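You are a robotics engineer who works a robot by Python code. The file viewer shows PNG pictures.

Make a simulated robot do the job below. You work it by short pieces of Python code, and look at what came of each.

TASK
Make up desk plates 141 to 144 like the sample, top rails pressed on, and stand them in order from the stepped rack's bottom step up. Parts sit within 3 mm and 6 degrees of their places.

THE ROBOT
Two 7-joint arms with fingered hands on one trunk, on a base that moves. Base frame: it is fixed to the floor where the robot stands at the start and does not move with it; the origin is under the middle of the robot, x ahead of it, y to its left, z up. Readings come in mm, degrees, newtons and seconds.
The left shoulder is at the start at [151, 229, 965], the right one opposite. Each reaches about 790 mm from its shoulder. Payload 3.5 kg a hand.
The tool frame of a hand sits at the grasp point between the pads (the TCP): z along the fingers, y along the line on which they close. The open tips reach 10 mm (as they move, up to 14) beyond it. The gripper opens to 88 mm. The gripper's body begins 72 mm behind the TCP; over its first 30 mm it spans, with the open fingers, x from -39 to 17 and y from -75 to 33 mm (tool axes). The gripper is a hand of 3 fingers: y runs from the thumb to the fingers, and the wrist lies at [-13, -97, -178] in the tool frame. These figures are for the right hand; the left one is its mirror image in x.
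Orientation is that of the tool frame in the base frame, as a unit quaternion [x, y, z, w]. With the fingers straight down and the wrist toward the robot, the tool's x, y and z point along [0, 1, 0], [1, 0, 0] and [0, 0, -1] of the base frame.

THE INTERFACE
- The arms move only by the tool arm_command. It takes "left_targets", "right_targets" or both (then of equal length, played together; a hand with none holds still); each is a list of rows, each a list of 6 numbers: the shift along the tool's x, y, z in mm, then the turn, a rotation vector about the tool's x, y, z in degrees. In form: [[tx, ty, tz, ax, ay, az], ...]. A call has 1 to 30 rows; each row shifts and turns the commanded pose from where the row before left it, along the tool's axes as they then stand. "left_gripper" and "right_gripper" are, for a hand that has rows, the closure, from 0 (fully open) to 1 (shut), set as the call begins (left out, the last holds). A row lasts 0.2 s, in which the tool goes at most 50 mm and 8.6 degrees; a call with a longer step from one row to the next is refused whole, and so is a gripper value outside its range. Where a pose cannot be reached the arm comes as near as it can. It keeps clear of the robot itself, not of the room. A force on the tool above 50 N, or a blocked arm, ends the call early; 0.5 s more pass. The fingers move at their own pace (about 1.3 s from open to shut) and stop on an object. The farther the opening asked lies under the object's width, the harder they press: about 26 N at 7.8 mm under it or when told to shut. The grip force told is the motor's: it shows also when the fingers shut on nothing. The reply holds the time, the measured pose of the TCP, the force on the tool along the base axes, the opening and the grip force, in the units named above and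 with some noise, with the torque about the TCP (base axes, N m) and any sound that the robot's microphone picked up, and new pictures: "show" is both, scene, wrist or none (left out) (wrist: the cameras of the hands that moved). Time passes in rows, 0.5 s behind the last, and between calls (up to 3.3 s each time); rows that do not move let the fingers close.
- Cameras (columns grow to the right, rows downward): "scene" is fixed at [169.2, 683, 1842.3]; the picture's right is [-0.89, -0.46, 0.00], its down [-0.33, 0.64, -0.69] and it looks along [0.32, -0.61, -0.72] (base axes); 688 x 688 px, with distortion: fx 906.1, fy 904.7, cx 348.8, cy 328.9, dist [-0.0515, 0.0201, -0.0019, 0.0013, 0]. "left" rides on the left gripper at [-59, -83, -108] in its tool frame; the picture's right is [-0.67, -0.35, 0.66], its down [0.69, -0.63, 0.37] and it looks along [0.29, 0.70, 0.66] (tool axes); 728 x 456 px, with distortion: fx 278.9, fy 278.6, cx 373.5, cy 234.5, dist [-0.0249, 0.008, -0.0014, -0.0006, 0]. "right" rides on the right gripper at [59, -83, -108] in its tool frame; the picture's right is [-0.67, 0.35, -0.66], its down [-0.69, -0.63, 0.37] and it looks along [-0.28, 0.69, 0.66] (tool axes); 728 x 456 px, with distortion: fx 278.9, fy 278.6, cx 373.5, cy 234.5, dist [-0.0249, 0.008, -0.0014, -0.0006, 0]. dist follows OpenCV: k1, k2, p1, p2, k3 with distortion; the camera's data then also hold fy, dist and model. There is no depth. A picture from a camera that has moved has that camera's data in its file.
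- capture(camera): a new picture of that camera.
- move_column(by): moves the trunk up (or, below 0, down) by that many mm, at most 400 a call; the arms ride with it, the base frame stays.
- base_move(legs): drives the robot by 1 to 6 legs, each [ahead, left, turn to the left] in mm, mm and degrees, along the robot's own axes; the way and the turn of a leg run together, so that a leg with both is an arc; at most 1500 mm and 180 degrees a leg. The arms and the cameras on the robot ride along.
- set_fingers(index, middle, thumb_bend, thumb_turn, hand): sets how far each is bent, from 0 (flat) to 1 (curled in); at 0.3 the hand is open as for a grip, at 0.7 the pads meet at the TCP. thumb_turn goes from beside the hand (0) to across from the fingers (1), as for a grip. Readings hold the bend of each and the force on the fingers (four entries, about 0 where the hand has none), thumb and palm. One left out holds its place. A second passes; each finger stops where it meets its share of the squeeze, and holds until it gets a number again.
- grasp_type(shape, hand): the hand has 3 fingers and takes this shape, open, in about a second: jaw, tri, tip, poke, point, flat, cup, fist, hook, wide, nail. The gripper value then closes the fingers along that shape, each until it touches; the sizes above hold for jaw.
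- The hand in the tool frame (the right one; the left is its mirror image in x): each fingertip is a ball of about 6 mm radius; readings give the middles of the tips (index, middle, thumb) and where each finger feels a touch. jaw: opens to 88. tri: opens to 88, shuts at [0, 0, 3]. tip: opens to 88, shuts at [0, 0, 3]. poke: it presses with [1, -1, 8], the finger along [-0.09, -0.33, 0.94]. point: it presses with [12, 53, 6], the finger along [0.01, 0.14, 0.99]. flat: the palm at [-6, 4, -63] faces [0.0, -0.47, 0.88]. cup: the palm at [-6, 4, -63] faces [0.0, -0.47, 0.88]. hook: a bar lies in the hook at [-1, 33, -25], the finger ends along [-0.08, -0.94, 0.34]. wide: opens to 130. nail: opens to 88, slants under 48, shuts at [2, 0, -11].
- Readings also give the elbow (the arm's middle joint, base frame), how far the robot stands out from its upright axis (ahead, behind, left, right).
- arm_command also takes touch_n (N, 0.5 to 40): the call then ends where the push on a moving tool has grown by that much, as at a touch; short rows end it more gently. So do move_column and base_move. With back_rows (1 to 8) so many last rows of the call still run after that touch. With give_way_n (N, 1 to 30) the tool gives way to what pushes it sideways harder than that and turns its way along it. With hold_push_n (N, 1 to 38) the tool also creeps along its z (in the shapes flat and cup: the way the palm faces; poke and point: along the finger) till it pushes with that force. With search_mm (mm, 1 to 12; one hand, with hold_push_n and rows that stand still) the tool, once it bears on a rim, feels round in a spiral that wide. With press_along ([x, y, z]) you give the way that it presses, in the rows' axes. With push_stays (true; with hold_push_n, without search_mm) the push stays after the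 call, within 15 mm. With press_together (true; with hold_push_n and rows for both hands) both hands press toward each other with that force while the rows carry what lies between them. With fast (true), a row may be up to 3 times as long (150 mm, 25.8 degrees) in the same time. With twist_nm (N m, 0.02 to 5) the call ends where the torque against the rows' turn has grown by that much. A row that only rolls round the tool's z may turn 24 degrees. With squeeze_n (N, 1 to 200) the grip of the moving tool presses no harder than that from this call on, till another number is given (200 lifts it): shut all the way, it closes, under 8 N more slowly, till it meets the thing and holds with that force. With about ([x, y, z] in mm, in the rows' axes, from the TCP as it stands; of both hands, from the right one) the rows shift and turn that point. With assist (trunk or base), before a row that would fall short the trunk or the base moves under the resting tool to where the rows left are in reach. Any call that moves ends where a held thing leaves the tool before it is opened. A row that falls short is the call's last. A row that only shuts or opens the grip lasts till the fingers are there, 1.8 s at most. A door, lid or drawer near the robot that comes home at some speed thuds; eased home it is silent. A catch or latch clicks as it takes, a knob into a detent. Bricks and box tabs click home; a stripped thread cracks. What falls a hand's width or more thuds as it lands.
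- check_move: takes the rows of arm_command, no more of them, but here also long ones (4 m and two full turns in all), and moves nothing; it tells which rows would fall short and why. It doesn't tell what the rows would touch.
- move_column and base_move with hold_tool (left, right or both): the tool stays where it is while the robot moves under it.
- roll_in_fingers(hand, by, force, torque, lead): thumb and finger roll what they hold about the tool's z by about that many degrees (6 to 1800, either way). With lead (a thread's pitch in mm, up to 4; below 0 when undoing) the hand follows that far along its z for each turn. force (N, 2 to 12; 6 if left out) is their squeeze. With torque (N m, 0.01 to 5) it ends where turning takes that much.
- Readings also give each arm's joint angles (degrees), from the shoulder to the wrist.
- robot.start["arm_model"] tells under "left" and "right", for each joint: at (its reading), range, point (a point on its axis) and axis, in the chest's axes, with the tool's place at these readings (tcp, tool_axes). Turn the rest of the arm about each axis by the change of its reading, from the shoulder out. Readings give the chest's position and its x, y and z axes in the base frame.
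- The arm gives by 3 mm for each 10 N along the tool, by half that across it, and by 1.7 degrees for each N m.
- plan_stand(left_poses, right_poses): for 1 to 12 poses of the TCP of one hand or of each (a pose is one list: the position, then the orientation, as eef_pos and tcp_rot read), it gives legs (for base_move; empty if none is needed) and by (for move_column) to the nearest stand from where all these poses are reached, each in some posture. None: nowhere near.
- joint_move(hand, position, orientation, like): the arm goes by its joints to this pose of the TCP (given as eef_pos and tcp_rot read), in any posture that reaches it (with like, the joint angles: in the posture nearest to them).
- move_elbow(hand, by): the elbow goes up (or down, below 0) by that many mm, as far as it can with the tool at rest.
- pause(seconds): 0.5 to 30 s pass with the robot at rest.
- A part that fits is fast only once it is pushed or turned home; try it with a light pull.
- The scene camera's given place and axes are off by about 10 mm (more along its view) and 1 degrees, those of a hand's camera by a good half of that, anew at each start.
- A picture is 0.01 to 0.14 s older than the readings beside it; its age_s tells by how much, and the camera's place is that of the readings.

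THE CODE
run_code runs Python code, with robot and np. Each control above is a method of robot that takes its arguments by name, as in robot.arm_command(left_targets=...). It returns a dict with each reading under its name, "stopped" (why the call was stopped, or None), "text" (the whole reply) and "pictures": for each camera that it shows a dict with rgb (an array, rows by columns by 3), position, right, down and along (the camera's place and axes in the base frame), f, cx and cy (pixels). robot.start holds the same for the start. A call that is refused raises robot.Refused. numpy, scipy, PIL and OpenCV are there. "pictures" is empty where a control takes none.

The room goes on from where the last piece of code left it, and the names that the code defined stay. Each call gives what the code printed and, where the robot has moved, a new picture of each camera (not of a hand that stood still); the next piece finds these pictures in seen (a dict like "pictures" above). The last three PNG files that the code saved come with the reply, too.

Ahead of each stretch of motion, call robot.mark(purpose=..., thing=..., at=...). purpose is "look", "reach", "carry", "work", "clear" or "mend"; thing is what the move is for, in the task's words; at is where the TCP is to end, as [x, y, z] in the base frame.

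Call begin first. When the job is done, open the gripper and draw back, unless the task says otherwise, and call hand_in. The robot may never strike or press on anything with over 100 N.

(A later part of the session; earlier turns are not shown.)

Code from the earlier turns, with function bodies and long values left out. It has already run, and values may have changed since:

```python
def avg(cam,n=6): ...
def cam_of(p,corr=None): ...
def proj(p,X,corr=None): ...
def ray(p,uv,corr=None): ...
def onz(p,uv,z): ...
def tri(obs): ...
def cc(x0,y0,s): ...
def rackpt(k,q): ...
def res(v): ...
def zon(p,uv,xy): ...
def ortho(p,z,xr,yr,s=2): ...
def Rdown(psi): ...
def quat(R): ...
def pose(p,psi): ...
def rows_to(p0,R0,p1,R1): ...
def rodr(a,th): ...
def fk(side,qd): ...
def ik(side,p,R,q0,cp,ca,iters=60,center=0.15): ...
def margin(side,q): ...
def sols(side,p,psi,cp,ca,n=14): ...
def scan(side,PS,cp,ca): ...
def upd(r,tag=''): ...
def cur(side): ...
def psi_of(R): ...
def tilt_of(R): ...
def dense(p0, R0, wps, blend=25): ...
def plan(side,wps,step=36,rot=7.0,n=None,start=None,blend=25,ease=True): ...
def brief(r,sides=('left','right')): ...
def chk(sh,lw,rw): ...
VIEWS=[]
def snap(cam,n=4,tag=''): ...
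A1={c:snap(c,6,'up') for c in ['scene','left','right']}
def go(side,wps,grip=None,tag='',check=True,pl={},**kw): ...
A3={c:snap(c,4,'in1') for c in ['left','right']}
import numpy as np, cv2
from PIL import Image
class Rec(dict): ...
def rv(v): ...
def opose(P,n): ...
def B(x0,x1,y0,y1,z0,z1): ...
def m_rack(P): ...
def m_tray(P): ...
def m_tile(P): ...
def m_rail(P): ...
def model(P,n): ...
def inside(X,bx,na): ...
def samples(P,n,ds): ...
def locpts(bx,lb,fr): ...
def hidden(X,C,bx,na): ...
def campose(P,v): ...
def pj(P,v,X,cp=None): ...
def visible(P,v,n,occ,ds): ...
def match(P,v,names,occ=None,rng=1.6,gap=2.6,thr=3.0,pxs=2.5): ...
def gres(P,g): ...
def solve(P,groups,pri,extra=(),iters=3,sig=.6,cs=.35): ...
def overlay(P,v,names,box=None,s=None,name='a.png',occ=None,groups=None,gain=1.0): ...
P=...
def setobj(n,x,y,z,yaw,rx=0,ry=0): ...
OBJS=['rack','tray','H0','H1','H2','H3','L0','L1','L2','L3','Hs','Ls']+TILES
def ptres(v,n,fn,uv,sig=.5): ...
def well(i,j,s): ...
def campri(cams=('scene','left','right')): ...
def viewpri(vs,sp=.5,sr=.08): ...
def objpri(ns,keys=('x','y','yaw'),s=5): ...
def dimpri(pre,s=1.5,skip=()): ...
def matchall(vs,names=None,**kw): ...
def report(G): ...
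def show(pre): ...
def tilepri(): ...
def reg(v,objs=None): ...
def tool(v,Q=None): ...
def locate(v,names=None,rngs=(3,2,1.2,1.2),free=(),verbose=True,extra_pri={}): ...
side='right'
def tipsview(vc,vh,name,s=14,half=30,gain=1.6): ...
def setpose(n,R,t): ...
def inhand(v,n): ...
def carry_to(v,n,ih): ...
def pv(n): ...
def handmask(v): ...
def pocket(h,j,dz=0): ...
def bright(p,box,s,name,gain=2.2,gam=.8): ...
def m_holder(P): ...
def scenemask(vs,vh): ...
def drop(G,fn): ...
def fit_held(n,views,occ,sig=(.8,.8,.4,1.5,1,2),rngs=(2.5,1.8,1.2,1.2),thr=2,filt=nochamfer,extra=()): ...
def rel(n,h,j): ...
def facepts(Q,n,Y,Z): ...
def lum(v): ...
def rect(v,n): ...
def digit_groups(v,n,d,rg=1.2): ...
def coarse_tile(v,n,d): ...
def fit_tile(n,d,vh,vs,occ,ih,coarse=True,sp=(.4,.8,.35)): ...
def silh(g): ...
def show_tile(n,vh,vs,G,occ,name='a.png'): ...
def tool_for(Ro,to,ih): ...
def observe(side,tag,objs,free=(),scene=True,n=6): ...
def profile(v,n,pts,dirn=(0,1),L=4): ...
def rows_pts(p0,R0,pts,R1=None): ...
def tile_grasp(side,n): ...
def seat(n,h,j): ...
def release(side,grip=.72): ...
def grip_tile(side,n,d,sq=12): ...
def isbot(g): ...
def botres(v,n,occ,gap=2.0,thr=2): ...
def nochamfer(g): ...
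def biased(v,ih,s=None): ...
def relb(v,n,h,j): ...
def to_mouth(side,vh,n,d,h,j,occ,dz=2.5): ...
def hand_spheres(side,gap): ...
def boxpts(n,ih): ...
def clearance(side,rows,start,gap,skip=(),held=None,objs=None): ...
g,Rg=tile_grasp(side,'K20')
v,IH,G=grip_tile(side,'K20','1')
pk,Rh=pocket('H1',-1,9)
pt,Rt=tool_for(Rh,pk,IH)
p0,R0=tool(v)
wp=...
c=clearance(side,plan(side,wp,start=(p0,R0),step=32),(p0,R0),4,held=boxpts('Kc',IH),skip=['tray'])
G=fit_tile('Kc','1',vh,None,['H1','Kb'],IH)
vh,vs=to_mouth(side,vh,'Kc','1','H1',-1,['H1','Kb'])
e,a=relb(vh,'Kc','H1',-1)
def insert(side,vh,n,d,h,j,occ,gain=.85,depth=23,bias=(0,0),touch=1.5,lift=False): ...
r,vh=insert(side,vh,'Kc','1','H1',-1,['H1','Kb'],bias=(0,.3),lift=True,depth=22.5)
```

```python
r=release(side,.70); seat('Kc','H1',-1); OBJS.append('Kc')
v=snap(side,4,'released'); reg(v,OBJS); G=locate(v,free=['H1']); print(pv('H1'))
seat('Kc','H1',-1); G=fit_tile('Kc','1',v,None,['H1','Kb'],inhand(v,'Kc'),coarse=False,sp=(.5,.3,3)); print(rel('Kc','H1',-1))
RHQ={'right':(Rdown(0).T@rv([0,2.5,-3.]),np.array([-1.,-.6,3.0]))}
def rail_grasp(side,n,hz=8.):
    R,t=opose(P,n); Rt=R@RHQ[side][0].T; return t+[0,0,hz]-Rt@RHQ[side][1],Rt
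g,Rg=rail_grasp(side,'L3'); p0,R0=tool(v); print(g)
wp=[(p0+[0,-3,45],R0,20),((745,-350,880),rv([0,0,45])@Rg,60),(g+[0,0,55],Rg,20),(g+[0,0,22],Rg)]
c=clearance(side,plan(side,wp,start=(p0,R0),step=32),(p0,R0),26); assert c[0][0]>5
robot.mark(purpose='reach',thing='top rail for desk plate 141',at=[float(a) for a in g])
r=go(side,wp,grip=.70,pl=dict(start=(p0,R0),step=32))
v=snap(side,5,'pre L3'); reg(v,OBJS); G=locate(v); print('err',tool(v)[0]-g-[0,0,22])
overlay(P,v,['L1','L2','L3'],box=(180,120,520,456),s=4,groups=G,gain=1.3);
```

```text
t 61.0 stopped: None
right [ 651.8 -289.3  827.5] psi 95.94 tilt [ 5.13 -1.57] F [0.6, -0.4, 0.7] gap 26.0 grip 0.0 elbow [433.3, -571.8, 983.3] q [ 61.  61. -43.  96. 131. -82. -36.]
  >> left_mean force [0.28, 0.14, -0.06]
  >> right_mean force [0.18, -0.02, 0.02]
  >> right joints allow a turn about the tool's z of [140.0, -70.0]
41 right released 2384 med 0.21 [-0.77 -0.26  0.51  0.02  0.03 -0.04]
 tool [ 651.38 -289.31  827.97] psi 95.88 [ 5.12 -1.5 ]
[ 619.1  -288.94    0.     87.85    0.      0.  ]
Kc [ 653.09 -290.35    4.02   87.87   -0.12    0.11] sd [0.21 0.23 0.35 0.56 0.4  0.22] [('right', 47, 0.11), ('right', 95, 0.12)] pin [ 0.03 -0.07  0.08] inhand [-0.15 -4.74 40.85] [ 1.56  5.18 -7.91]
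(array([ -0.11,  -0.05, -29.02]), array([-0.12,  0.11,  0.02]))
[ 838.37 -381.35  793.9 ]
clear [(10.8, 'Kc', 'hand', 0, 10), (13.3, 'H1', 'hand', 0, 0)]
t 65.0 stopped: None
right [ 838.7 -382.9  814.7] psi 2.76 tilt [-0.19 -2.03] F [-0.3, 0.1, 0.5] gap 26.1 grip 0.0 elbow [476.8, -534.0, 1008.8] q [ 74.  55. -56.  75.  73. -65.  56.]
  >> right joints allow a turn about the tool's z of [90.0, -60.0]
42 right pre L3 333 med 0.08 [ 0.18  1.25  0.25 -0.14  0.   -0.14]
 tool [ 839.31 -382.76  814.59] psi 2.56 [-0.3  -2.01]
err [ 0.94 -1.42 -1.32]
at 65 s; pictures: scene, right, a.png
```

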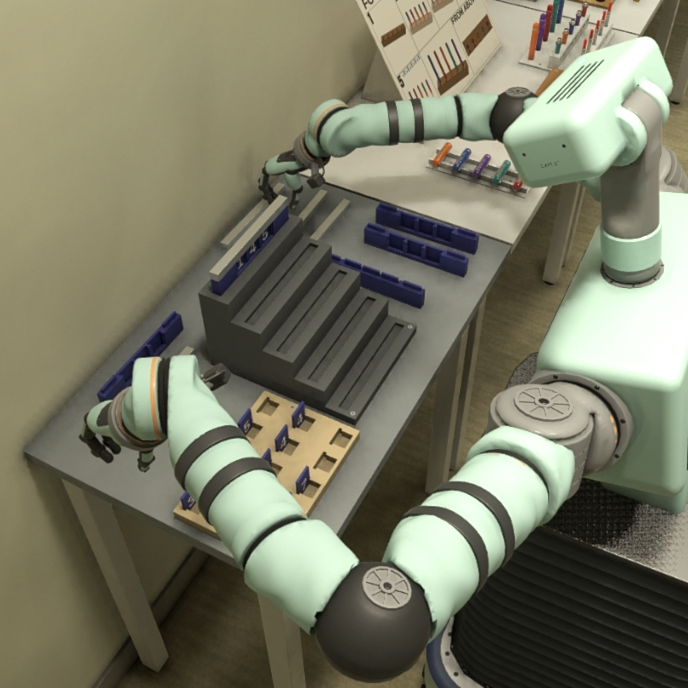

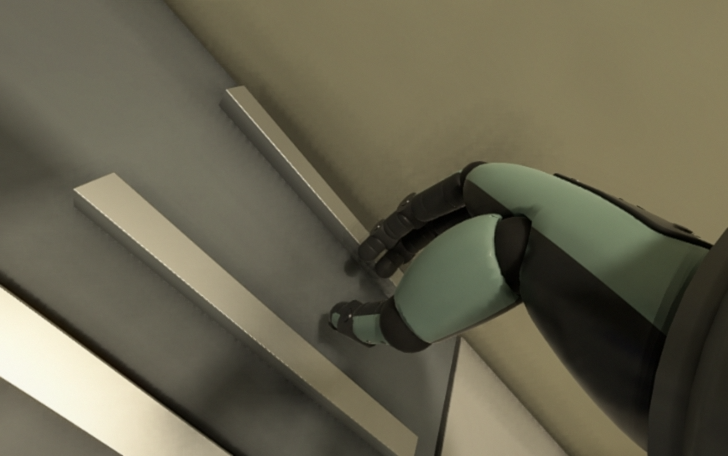

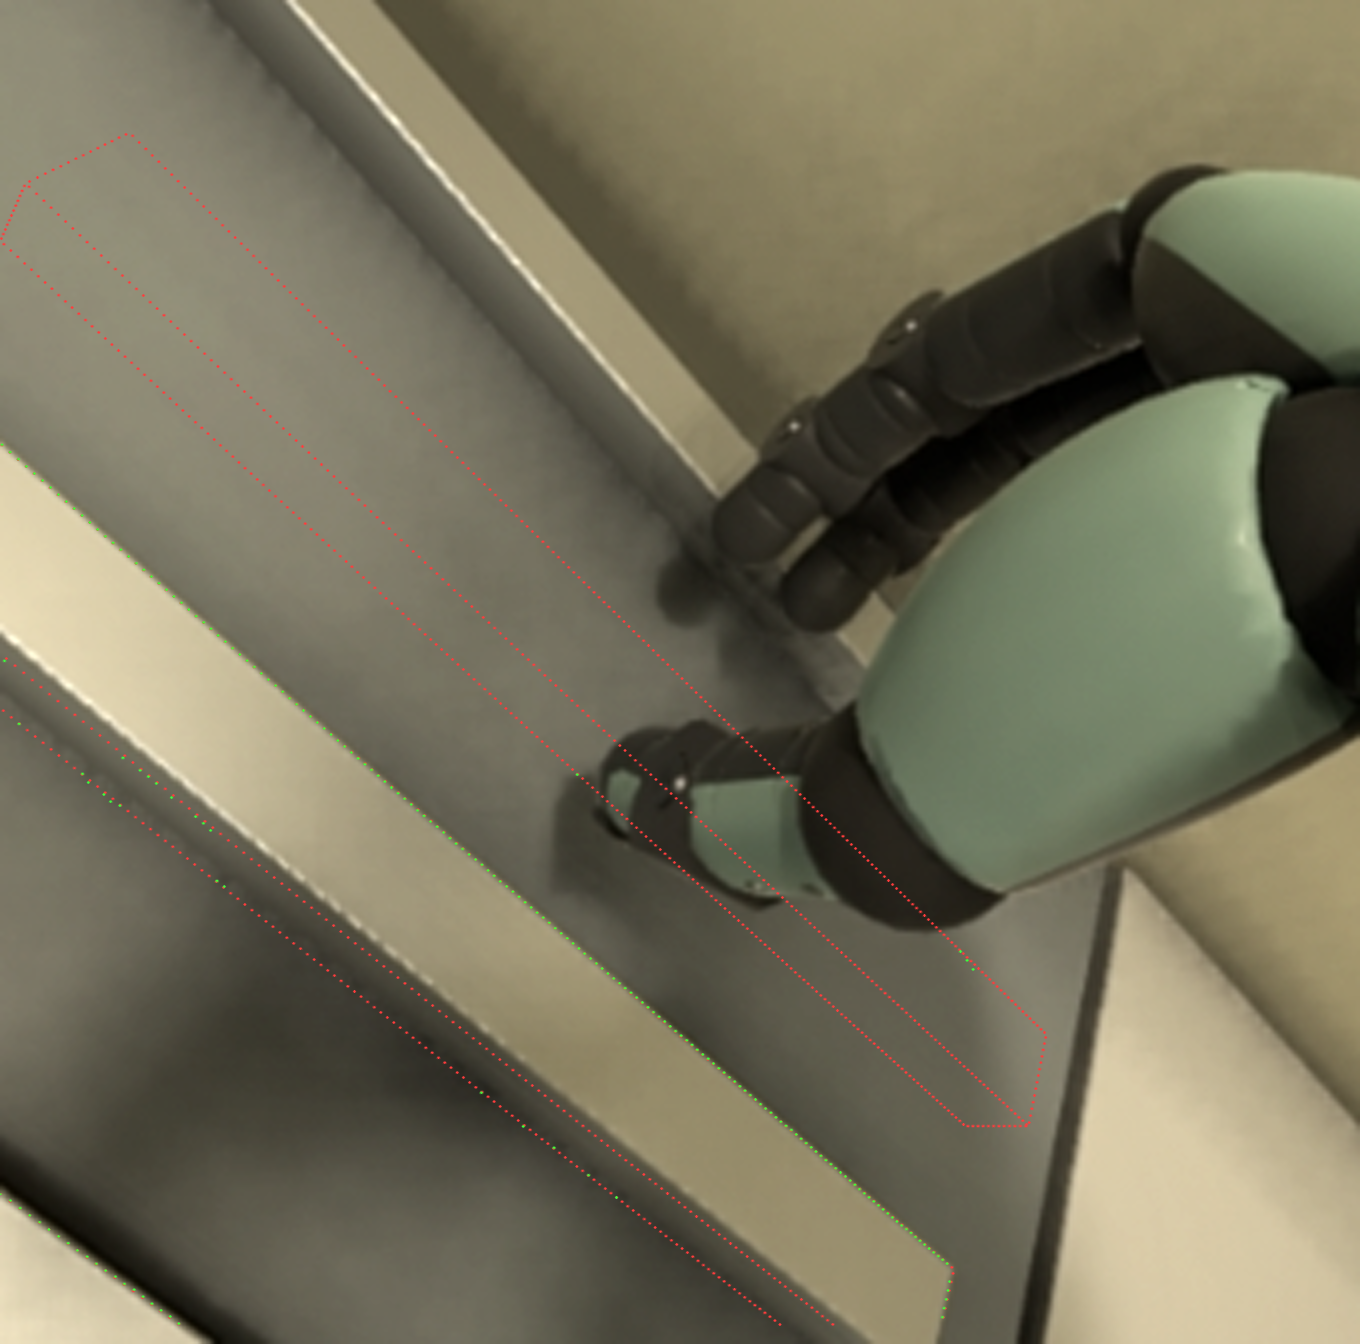

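```python
print(r['text'])
vs=snap('scene',6,'pre L3'); reg(vs,[])
prev=[w for w in VIEWS if w['cam']=='scene'][-2]; print(prev['tag'],prev['clock'])
a=bright(prev,(200,130,380,280),5,None,1.2,1); b=bright(vs,(200,130,380,280),5,None,1.2,1); Image.fromarray(np.hstack([a,b])).save('a.png')
bright(v,(0,60,480,456),3,'b.png',1.2,1)
rows=plan(side,wp,start=(p0,R0),step=32); p,R=p0,R0
for row in rows:
    p,R=p+R@np.array(row[:3]),R@rv(row[3:]); print(p,round(psi_of(R),1))
```

```text
clock: 65.0
left_eef_pos: [657.5, 271.7, 991.1]
left_tcp_rot: [0.707, 0.708, -0.001, -0.001]
left_force: [0.4, 0.2, -0.4]
left_wrist_torque: [0.03, -0.01, 0.02]
left_finger_gap: 28.8
left_grip_force: 0.1
left_shape: jaw
left_bend: [0.56, 0.57, 0.56, 1.0]
left_finger forces: [0.1, 0.0, 0.1, 0.1, 0.1, 0.1]
left_fingertips: [[-5.2, 19.8, 3.6], [8.9, 20.9, 3.0], [0.4, -21.0, 2.3]]
left_joint angles: [98.8, 107.0, -77.2, 112.9, 106.8, -67.7, 52.8]
left_elbow: [291.2, 397.5, 1167.0]
right_eef_pos: [838.7, -382.9, 814.7]
right_tcp_rot: [0.69, 0.724, 0.011, 0.014]
right_force: [-0.3, 0.1, 0.5]
right_wrist_torque: [0.0, 0.01, 0.01]
right_finger_gap: 26.1
right_grip_force: 0.0
right_shape: jaw
right_bend: [0.58, 0.58, 0.59, 1.0]
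right_finger forces: [0.1, 0.0, 0.1, 0.0, 0.1, 0.1]
right_fingertips: [[4.7, 19.5, 3.7], [-8.5, 19.2, 2.8], [-0.3, -20.5, 3.3]]
right_joint angles: [74.2, 55.1, -56.2, 74.9, 72.7, -65.1, 55.8]
right_elbow: [476.8, -534.0, 1008.8]
right joints allow a turn about the tool's z of: [90.0, -60.0]
trunk travel left (down, up): [-150.0, 304.0]
robot x, y, heading: [132.6, -123.0, -0.0]
stands out: [754.0, 234.0, 591.0, 480.0]
chest position: [181.6, -121.8, 1066.5]
chest axes: [[0.9694, 0.0, -0.2453], [-0.0001, 1.0, -0.0004], [0.2453, 0.0004, 0.9694]]
in Kc 59.0
[ 651.38 -290.21  841.54] 95.9
[ 653.68 -293.19  865.15] 95.9
[ 663.06 -299.47  873.26] 90.1
[ 675.44 -307.14  874.78] 83.5
[ 688.32 -315.07  875.74] 76.9
[ 701.2  -322.99  876.69] 70.3
[ 714.07 -330.56  877.13] 63.6
[ 726.93 -337.63  876.85] 57.0
[ 739.8  -344.2   875.84] 50.4
[ 753.18 -350.52  874.03] 43.8
[ 766.91 -356.43  871.36] 37.2
[ 780.64 -361.78  867.86] 30.6
[ 794.36 -366.57  863.56] 24.0
[ 808.08 -371.18  858.99] 17.4
[ 821.76 -375.77  854.4 ] 10.8
[ 832.31 -379.31  847.99] 4.1
[ 838.37 -381.35  829.5 ] 2.8
[ 838.37 -381.35  815.9 ] 2.8
at 65 s; pictures: a.png, b.png
```

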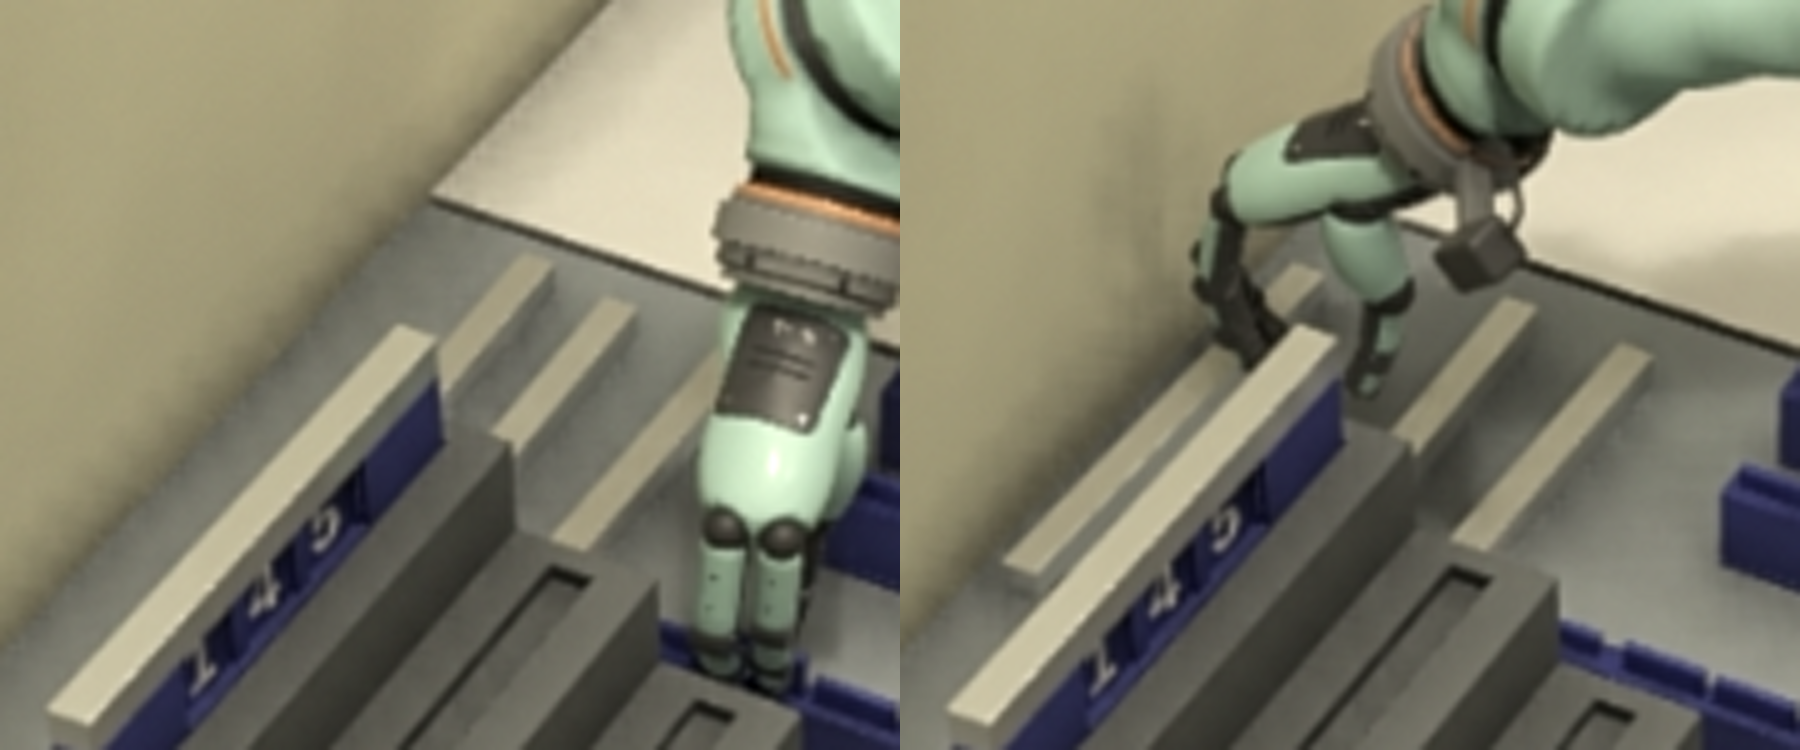

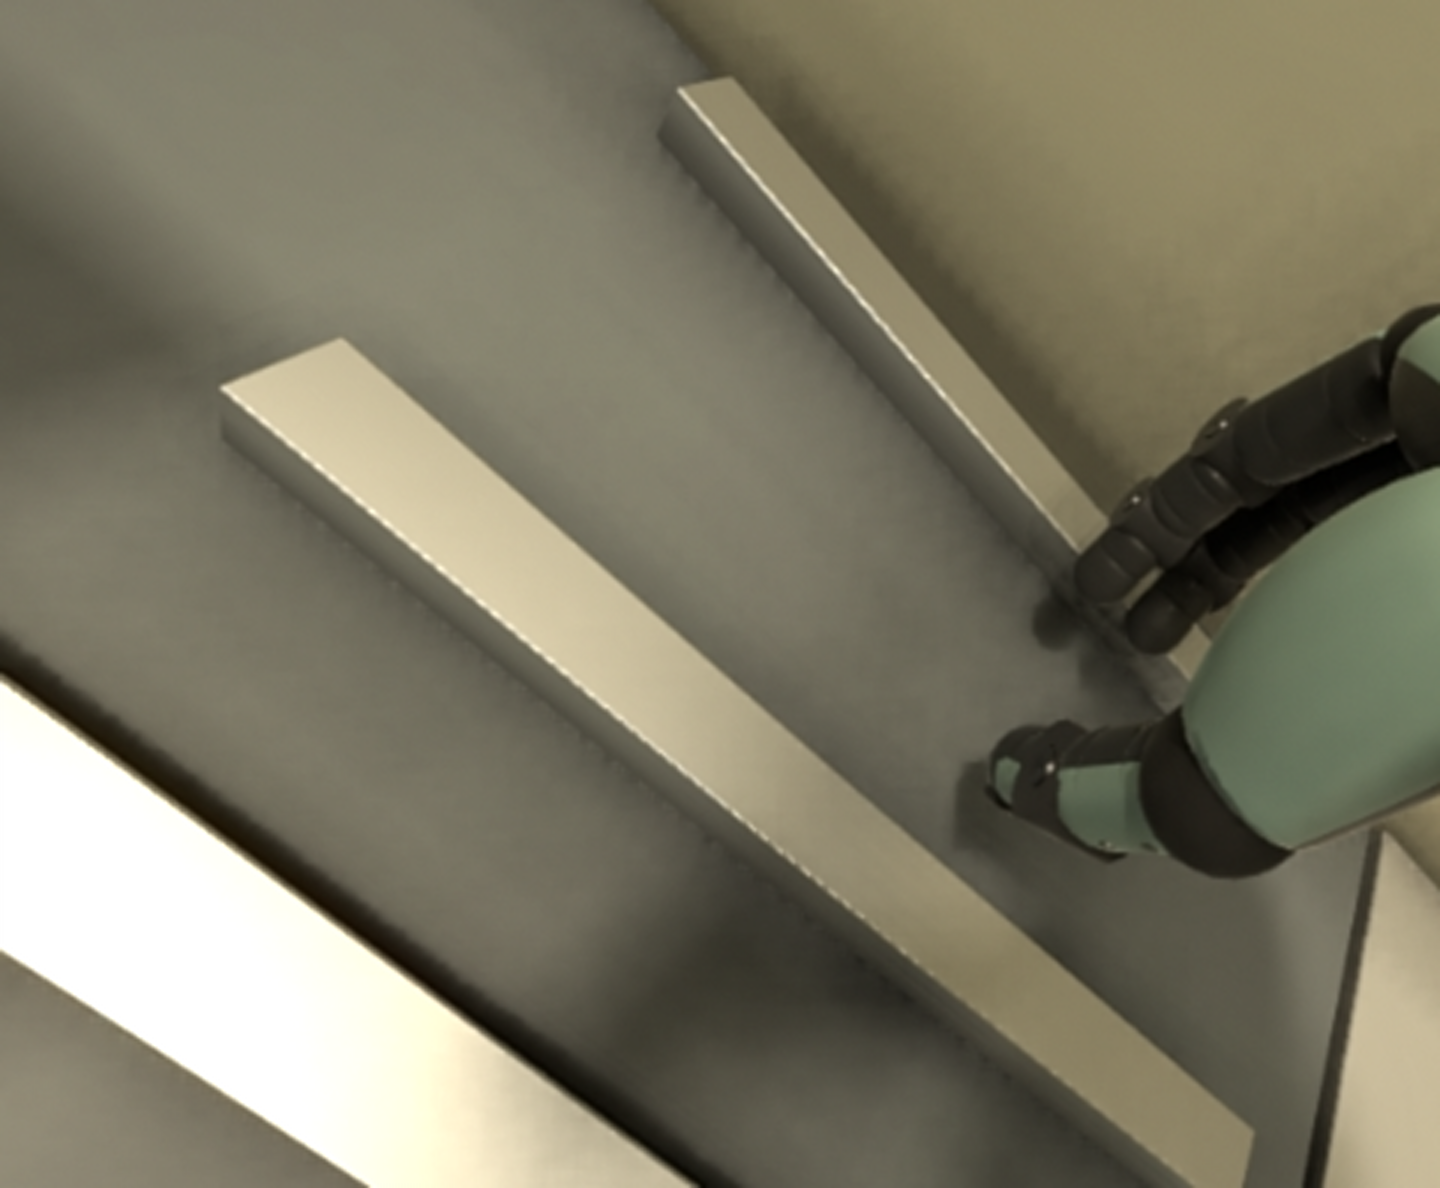

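```python
vL3=v; vsL3=vs
for i in range(6): P['v%d.%d'%(v['id'],i)]=0.
def onzv(v,uv,z):
    R,t=campose(P,v); c=v['cam']; K=np.array([[v['f'],0,v['cx']+P[c+'.cx']],[0,v['fy'],v['cy']+P[c+'.cy']],[0,0,1]])
    n=cv2.undistortPointsIter(np.array([[uv]],float),K,np.array(v['dist']),None,None,(3,50,1e-9))[0,0]; d=R@[n[0],n[1],1]; return t+d*(z-t[2])/d[2]
def rayv(v,uv):
    t=campose(P,v)[1]; d=onzv(v,uv,0)-t; return t,d/np.linalg.norm(d)
def triv(obs):
    A=np.zeros((3,3));b=np.zeros(3)
    for w,uv in obs:
        t,d=rayv(w,uv); M=np.eye(3)-np.outer(d,d); A+=M;b+=M@t
    X=np.linalg.solve(A,b); return X,[round(float(np.linalg.norm(pj(P,w,X[None])[0]-uv)),2) for w,uv in obs]
ch=cc(0,60,3); cs_=cc(200,130,5)
print('L3 top front-left',triv([(v,ch(678,89)),(vs,cs_(1034-900,577))]),'top back-left',triv([(v,ch(733,76)),(vs,cs_(1004-900,563))]))
print('L3 bottom front-left',onzv(v,ch(657,135),P['zt']))
for z in(793,794,795.4):
    print(z,'L2',[onzv(v,ch(*u),z) for u in[(219,387),(343,337),(1255,1131)]])
print('L2 bottom',onzv(v,ch(220,438),P['zt']), pv('L2'))
print('L3 far end',onzv(vs,cs_(1320-900,272),796),onzv(vs,cs_(1292-900,263),796))
bright(v,(200,70,300,170),10,'a.png',1.5,1); bright(v,(55,160,155,260),10,'b.png',1.3,1)
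```

```text
L3 top front-left (array([ 881.4 , -262.4 ,  794.76]), [2.74, 0.82]) top back-left (array([ 894.11, -263.44,  795.66]), [2.97, 0.95])
L3 bottom front-left [ 882.89 -262.48  782.88]
793 L2 [array([ 794.47, -278.97,  793.  ]), array([ 808.3 , -279.12,  793.  ]), array([ 806.73, -469.65,  793.  ])]
794 L2 [array([ 794.14, -279.41,  794.  ]), array([ 807.86, -279.56,  794.  ]), array([ 806.3 , -468.55,  794.  ])]
795.4 L2 [array([ 793.68, -280.03,  795.4 ]), array([ 807.23, -280.17,  795.4 ]), array([ 805.69, -467.02,  795.4 ])]
L2 bottom [ 793.41 -280.06  782.88] [ 799.15 -372.93    0.     -0.51    0.      0.  ]
L3 far end [ 872.22 -448.73  796.  ] [ 884.08 -448.83  796.  ]
at 65 s; pictures: a.png, b.png
```

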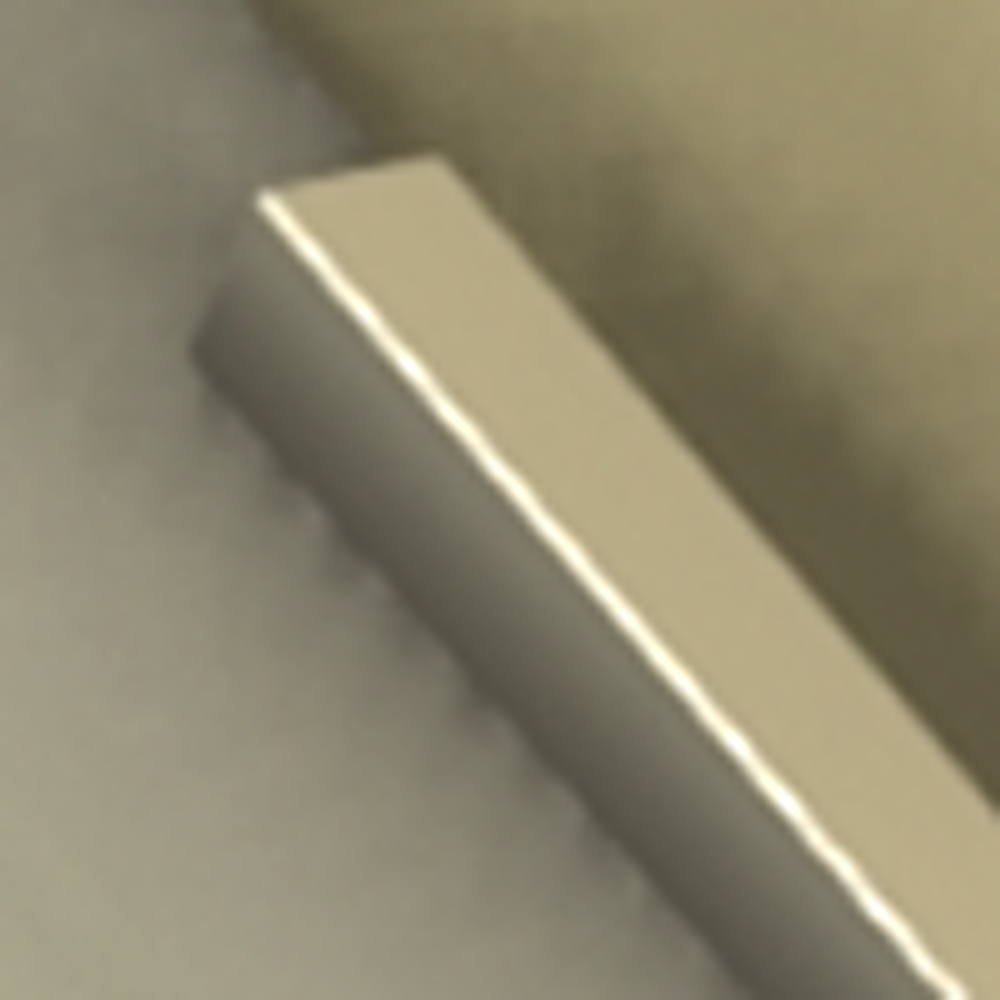

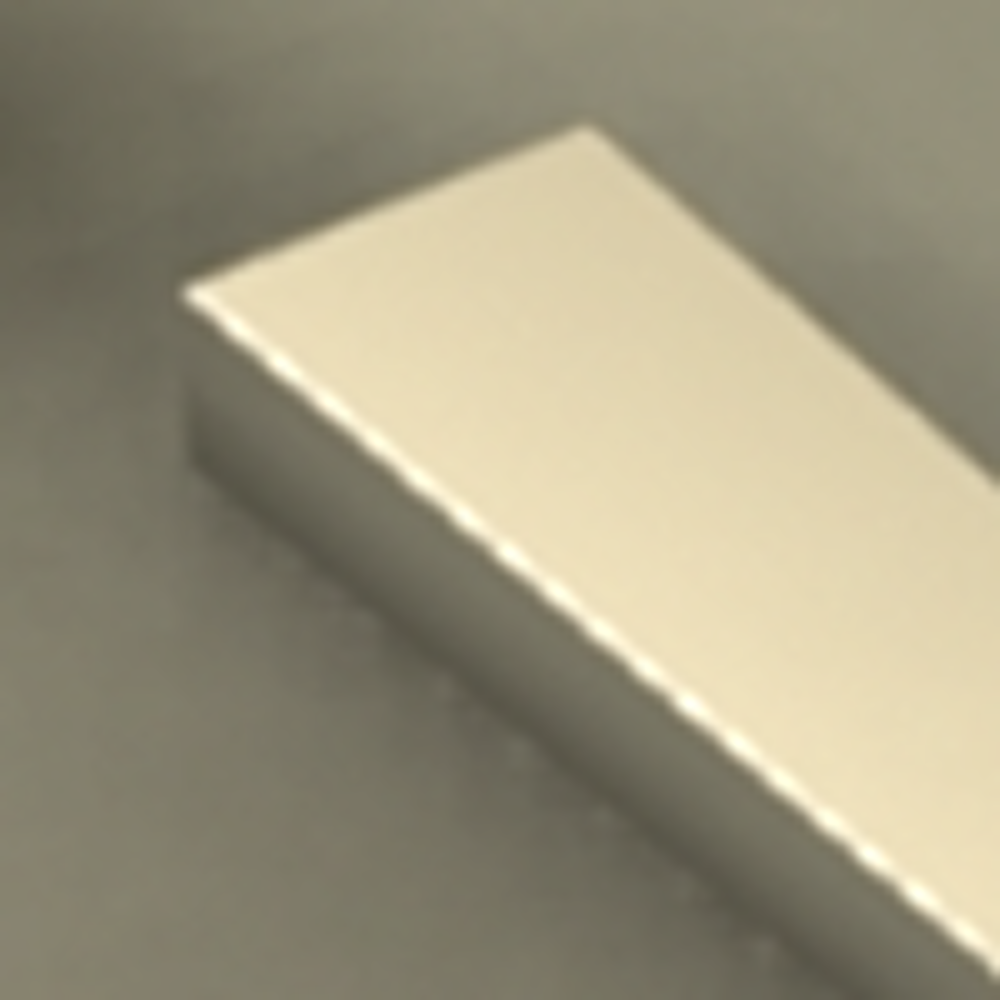

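```python
def zonv(v,uv,xy):
    t,d=rayv(v,uv); s=np.dot(np.array(xy[:2])-t[:2],d[:2])/np.dot(d[:2],d[:2]); return t+s*d
for nm,c_,pts in(('L3',cc(200,70,10),[(188,350),(256,192),(441,152)]),('L2',cc(55,160,10),[(187,460),(180,291),(587,122)])):
    b=onzv(v,c_(*pts[0]),P['zt']); t=zonv(v,c_(*pts[1]),b); k=onzv(v,c_(*pts[2]),t[2]); print(nm,b,t,k,'h',t[2]-P['zt'],'w',np.linalg.norm(k-t))
print('table back edge',[onzv(v,ch(*u),P['zt']) for u in[(652,5),(708,72),(1381,831)]],[onzv(vs,u,P['zt']) for u in[(24,452),(286,170)]])
bright(A1['scene'],(130,530,230,640),9,'a.png',2.2,1)
bright(A3['left'],(340,270,560,456),5,'b.png',1.6,1)
```

```text
L3 [ 882.77 -262.36  782.88] [ 882.68 -262.19  795.57] [ 896.71 -262.9   795.57] h 12.687754425632193 w 14.045585868231738
L2 [ 793.49 -280.06  782.88] [ 793.57 -280.12  795.65] [ 807.01 -280.1   795.65] h 12.775004049413383 w 13.433326012559997
table back edge [array([ 907.85, -237.13,  782.88]), array([ 906.58, -253.48,  782.88]), array([ 899.01, -504.54,  782.88])] [array([917.21, 228.26, 782.88]), array([ 897.63, -501.85,  782.88])]
at 65 s; pictures: a.png, b.png
```

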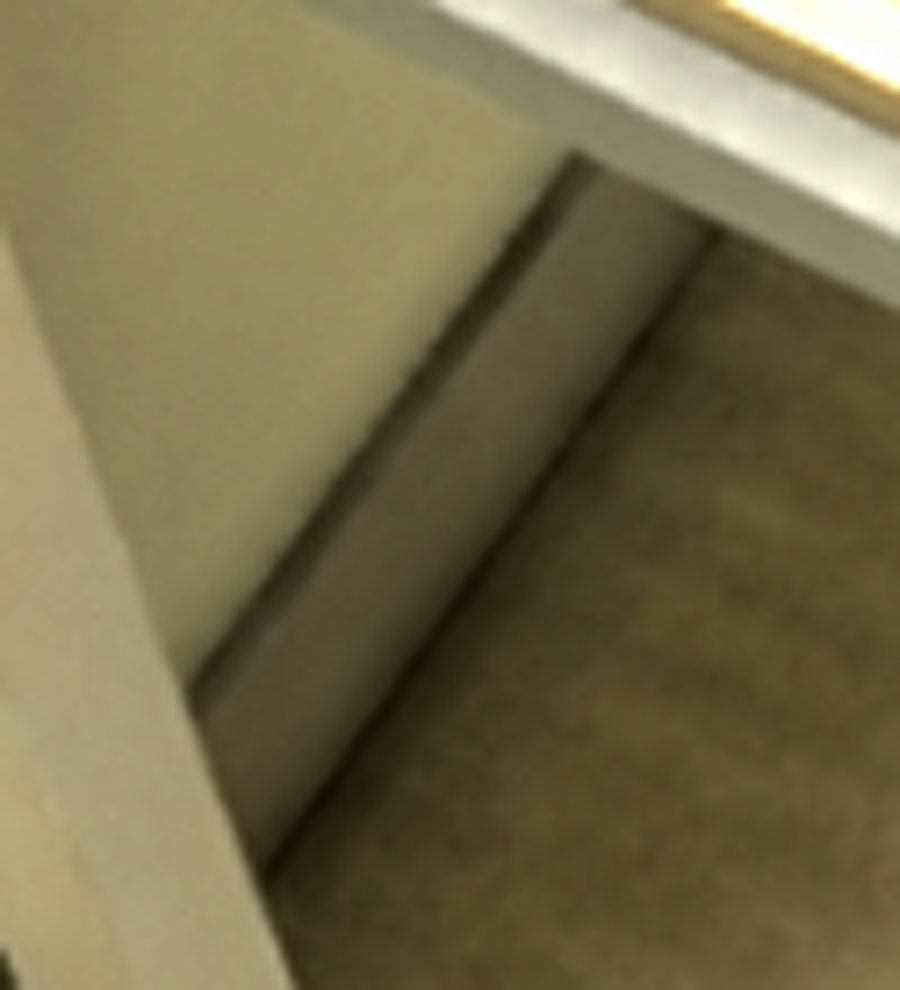

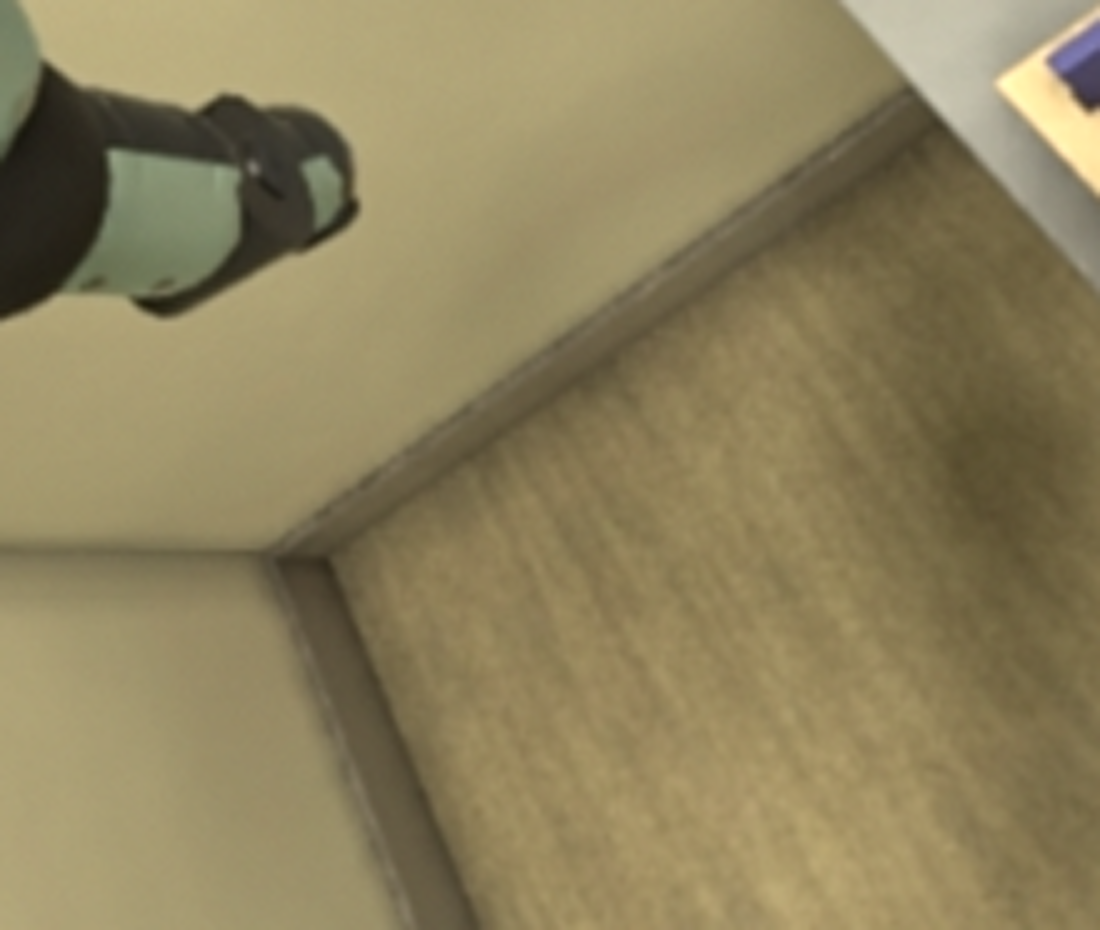

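```python
cb=cc(130,530,9); w=A1['scene']
b=[onzv(w,cb(*u),0) for u in[(268,878),(718,232)]]; print('skirting foot',b)
def onplane(v,uv,p0,n):
    t,d=rayv(v,uv); return t+d*np.dot(p0-t,n)/np.dot(d,n)
nw=rv([0,0,-1.5])@[1,0,0]
tp=[onplane(w,cb(*u),b[0],nw) for u in[(208,715),(592,172)]]; print('front top',tp)
bk=[onzv(w,cb(*u),tp[0][2]) for u in[(188,690),(572,152)]]; print('wall',bk)
cl=cc(340,270,5); print('left cam foot',[onzv(A3['left'],cl(*u),0) for u in[(330,560),(942,130)]])
P['l.w']=13.7; P['l.h']=12.7
# rail edges: the bright bevel on the front top edge is left out
def railfilt(g):
    if g['n'][0]!='L': return np.ones(len(g['m']),bool)
    return silh(g)
setobj('L3',885,-355.8,0,-3.0)
for rg in(4,3,2,1.2):
    G=drop(match(P,vL3,['L1','L2','L3'],rng=rg,gap=rg+.8),railfilt)+drop(match(P,vsL3,['L3'],occ=['rack','Hs','Ls'],rng=min(rg,2),gap=1),railfilt)+drop(matchall([w_ for w_ in VIEWS[1:10] if w_['objs']],['L0','L1','L2'],rng=1.3,gap=2.),railfilt)
    sd=solve(P,G,{**viewpri([vL3],.6,.12),**objpri(['L0','L1','L2','L3']),**dimpri(('l.',),.3)},cs=max(.3,rg/3))
show('l.'); print([pv(n) for n in['L0','L1','L2','L3']]); report([g for g in G if g['v'] is vL3]); print(tool(vL3)[0])
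overlay(P,vL3,['L1','L2','L3'],box=(50,60,450,456),s=3,groups=G,gain=1.2);
```

```text
skirting foot [array([910.33, 121.77,   0.  ]), array([905.87, -71.37,   0.  ])]
front top [array([910.32, 121.27,  86.36]), array([906.22, -35.32,  88.54])]
wall [array([917.94, 118.24,  86.36]), array([914.37, -38.6 ,  86.36])]
left cam foot [array([932.63, 897.43,   0.  ]), array([915.17, 284.12,   0.  ])]
l.w=13.33 l.l=186.59 l.h=14.03
[array([808.45,  57.91,   0.  ,  -1.53,   0.  ,   0.  ]), array([ 752.06, -366.85,    0.  ,   -2.54,    0.  ,    0.  ]), array([ 798.49, -372.86,    0.  ,   -0.54,    0.  ,    0.  ]), array([ 882.58, -355.5 ,    0.  ,   -3.7 ,    0.  ,    0.  ])]
42 right pre L3 579 med 0.09 [-0.75  0.6   1.49 -0.01  0.16 -0.1 ]
[ 838.11 -383.12  815.47]
at 65 s; pictures: a.png
```

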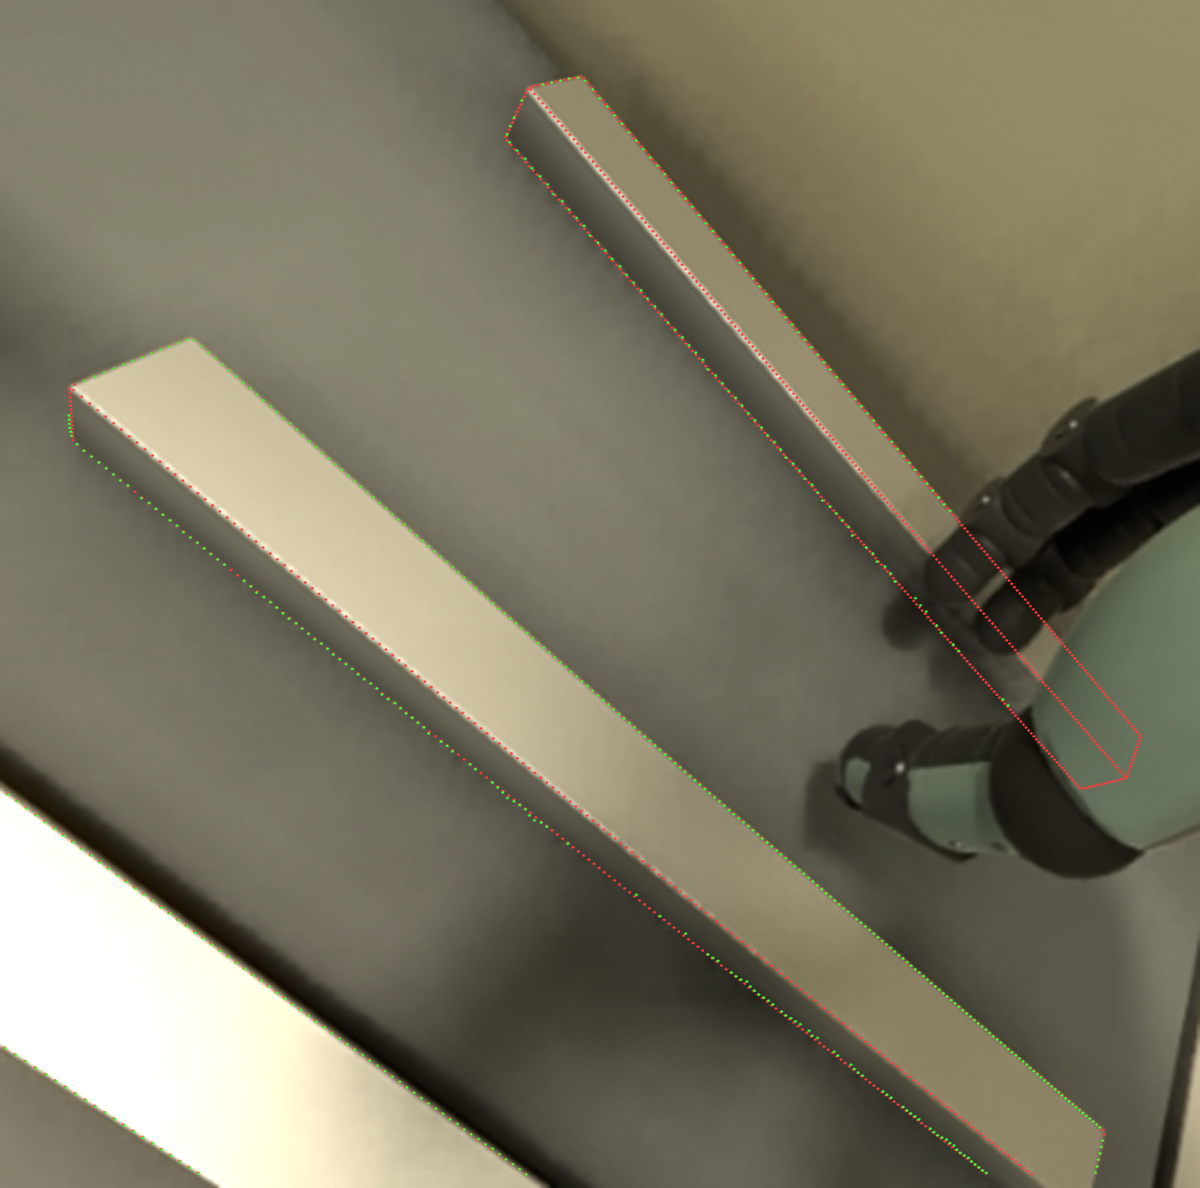

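```python
P['l.w']=13.6; P['l.h']=13.4
robot.mark(purpose='mend',thing='top rail that slid toward the wall: draw it forward',at=[803,-367.5,792])
r=upd(robot.grasp_type(shape='point',hand='right')); brief(r,['right']); print(r['right_fingertips'])
v=snap(side,5,'point'); reg(v,['L1','L2','L3']); v['mask'][150:300,340:470]=True
for rg in(3,2,1.2):
    G=drop(match(P,v,['L1','L2','L3'],rng=rg,gap=rg+.8),railfilt); solve(P,G,viewpri([v],.6,.1),cs=max(.3,rg/3))
report(G); print(tool(v)[0])
vs=snap('scene',5,'point'); reg(vs,[]); tipsview(vs,v,'a.png',s=10,half=50,gain=1.4); tipsview(v,v,'b.png',s=5,half=100,gain=1.4)
```

```text
t 66.7 stopped: None
right [ 838.4 -383.1  815.1] psi 2.76 tilt [ 0.05 -2.27] F [0.4, 0.2, -0.3] gap 80.8 grip 0.0 elbow [476.8, -533.2, 1007.9] q [ 74.  55. -56.  75.  72. -65.  56.]
[[11.1, 53.9, -0.9], [-8.5, -7.1, -44.7], [16.0, 29.0, -21.9]]
44 right point 516 med 0.09 [-0.46  0.61 -0.37 -0.04  0.16 -0.14]
[ 838.06 -383.22  814.92]
at 67 s; pictures: scene, right, a.png, b.png
```

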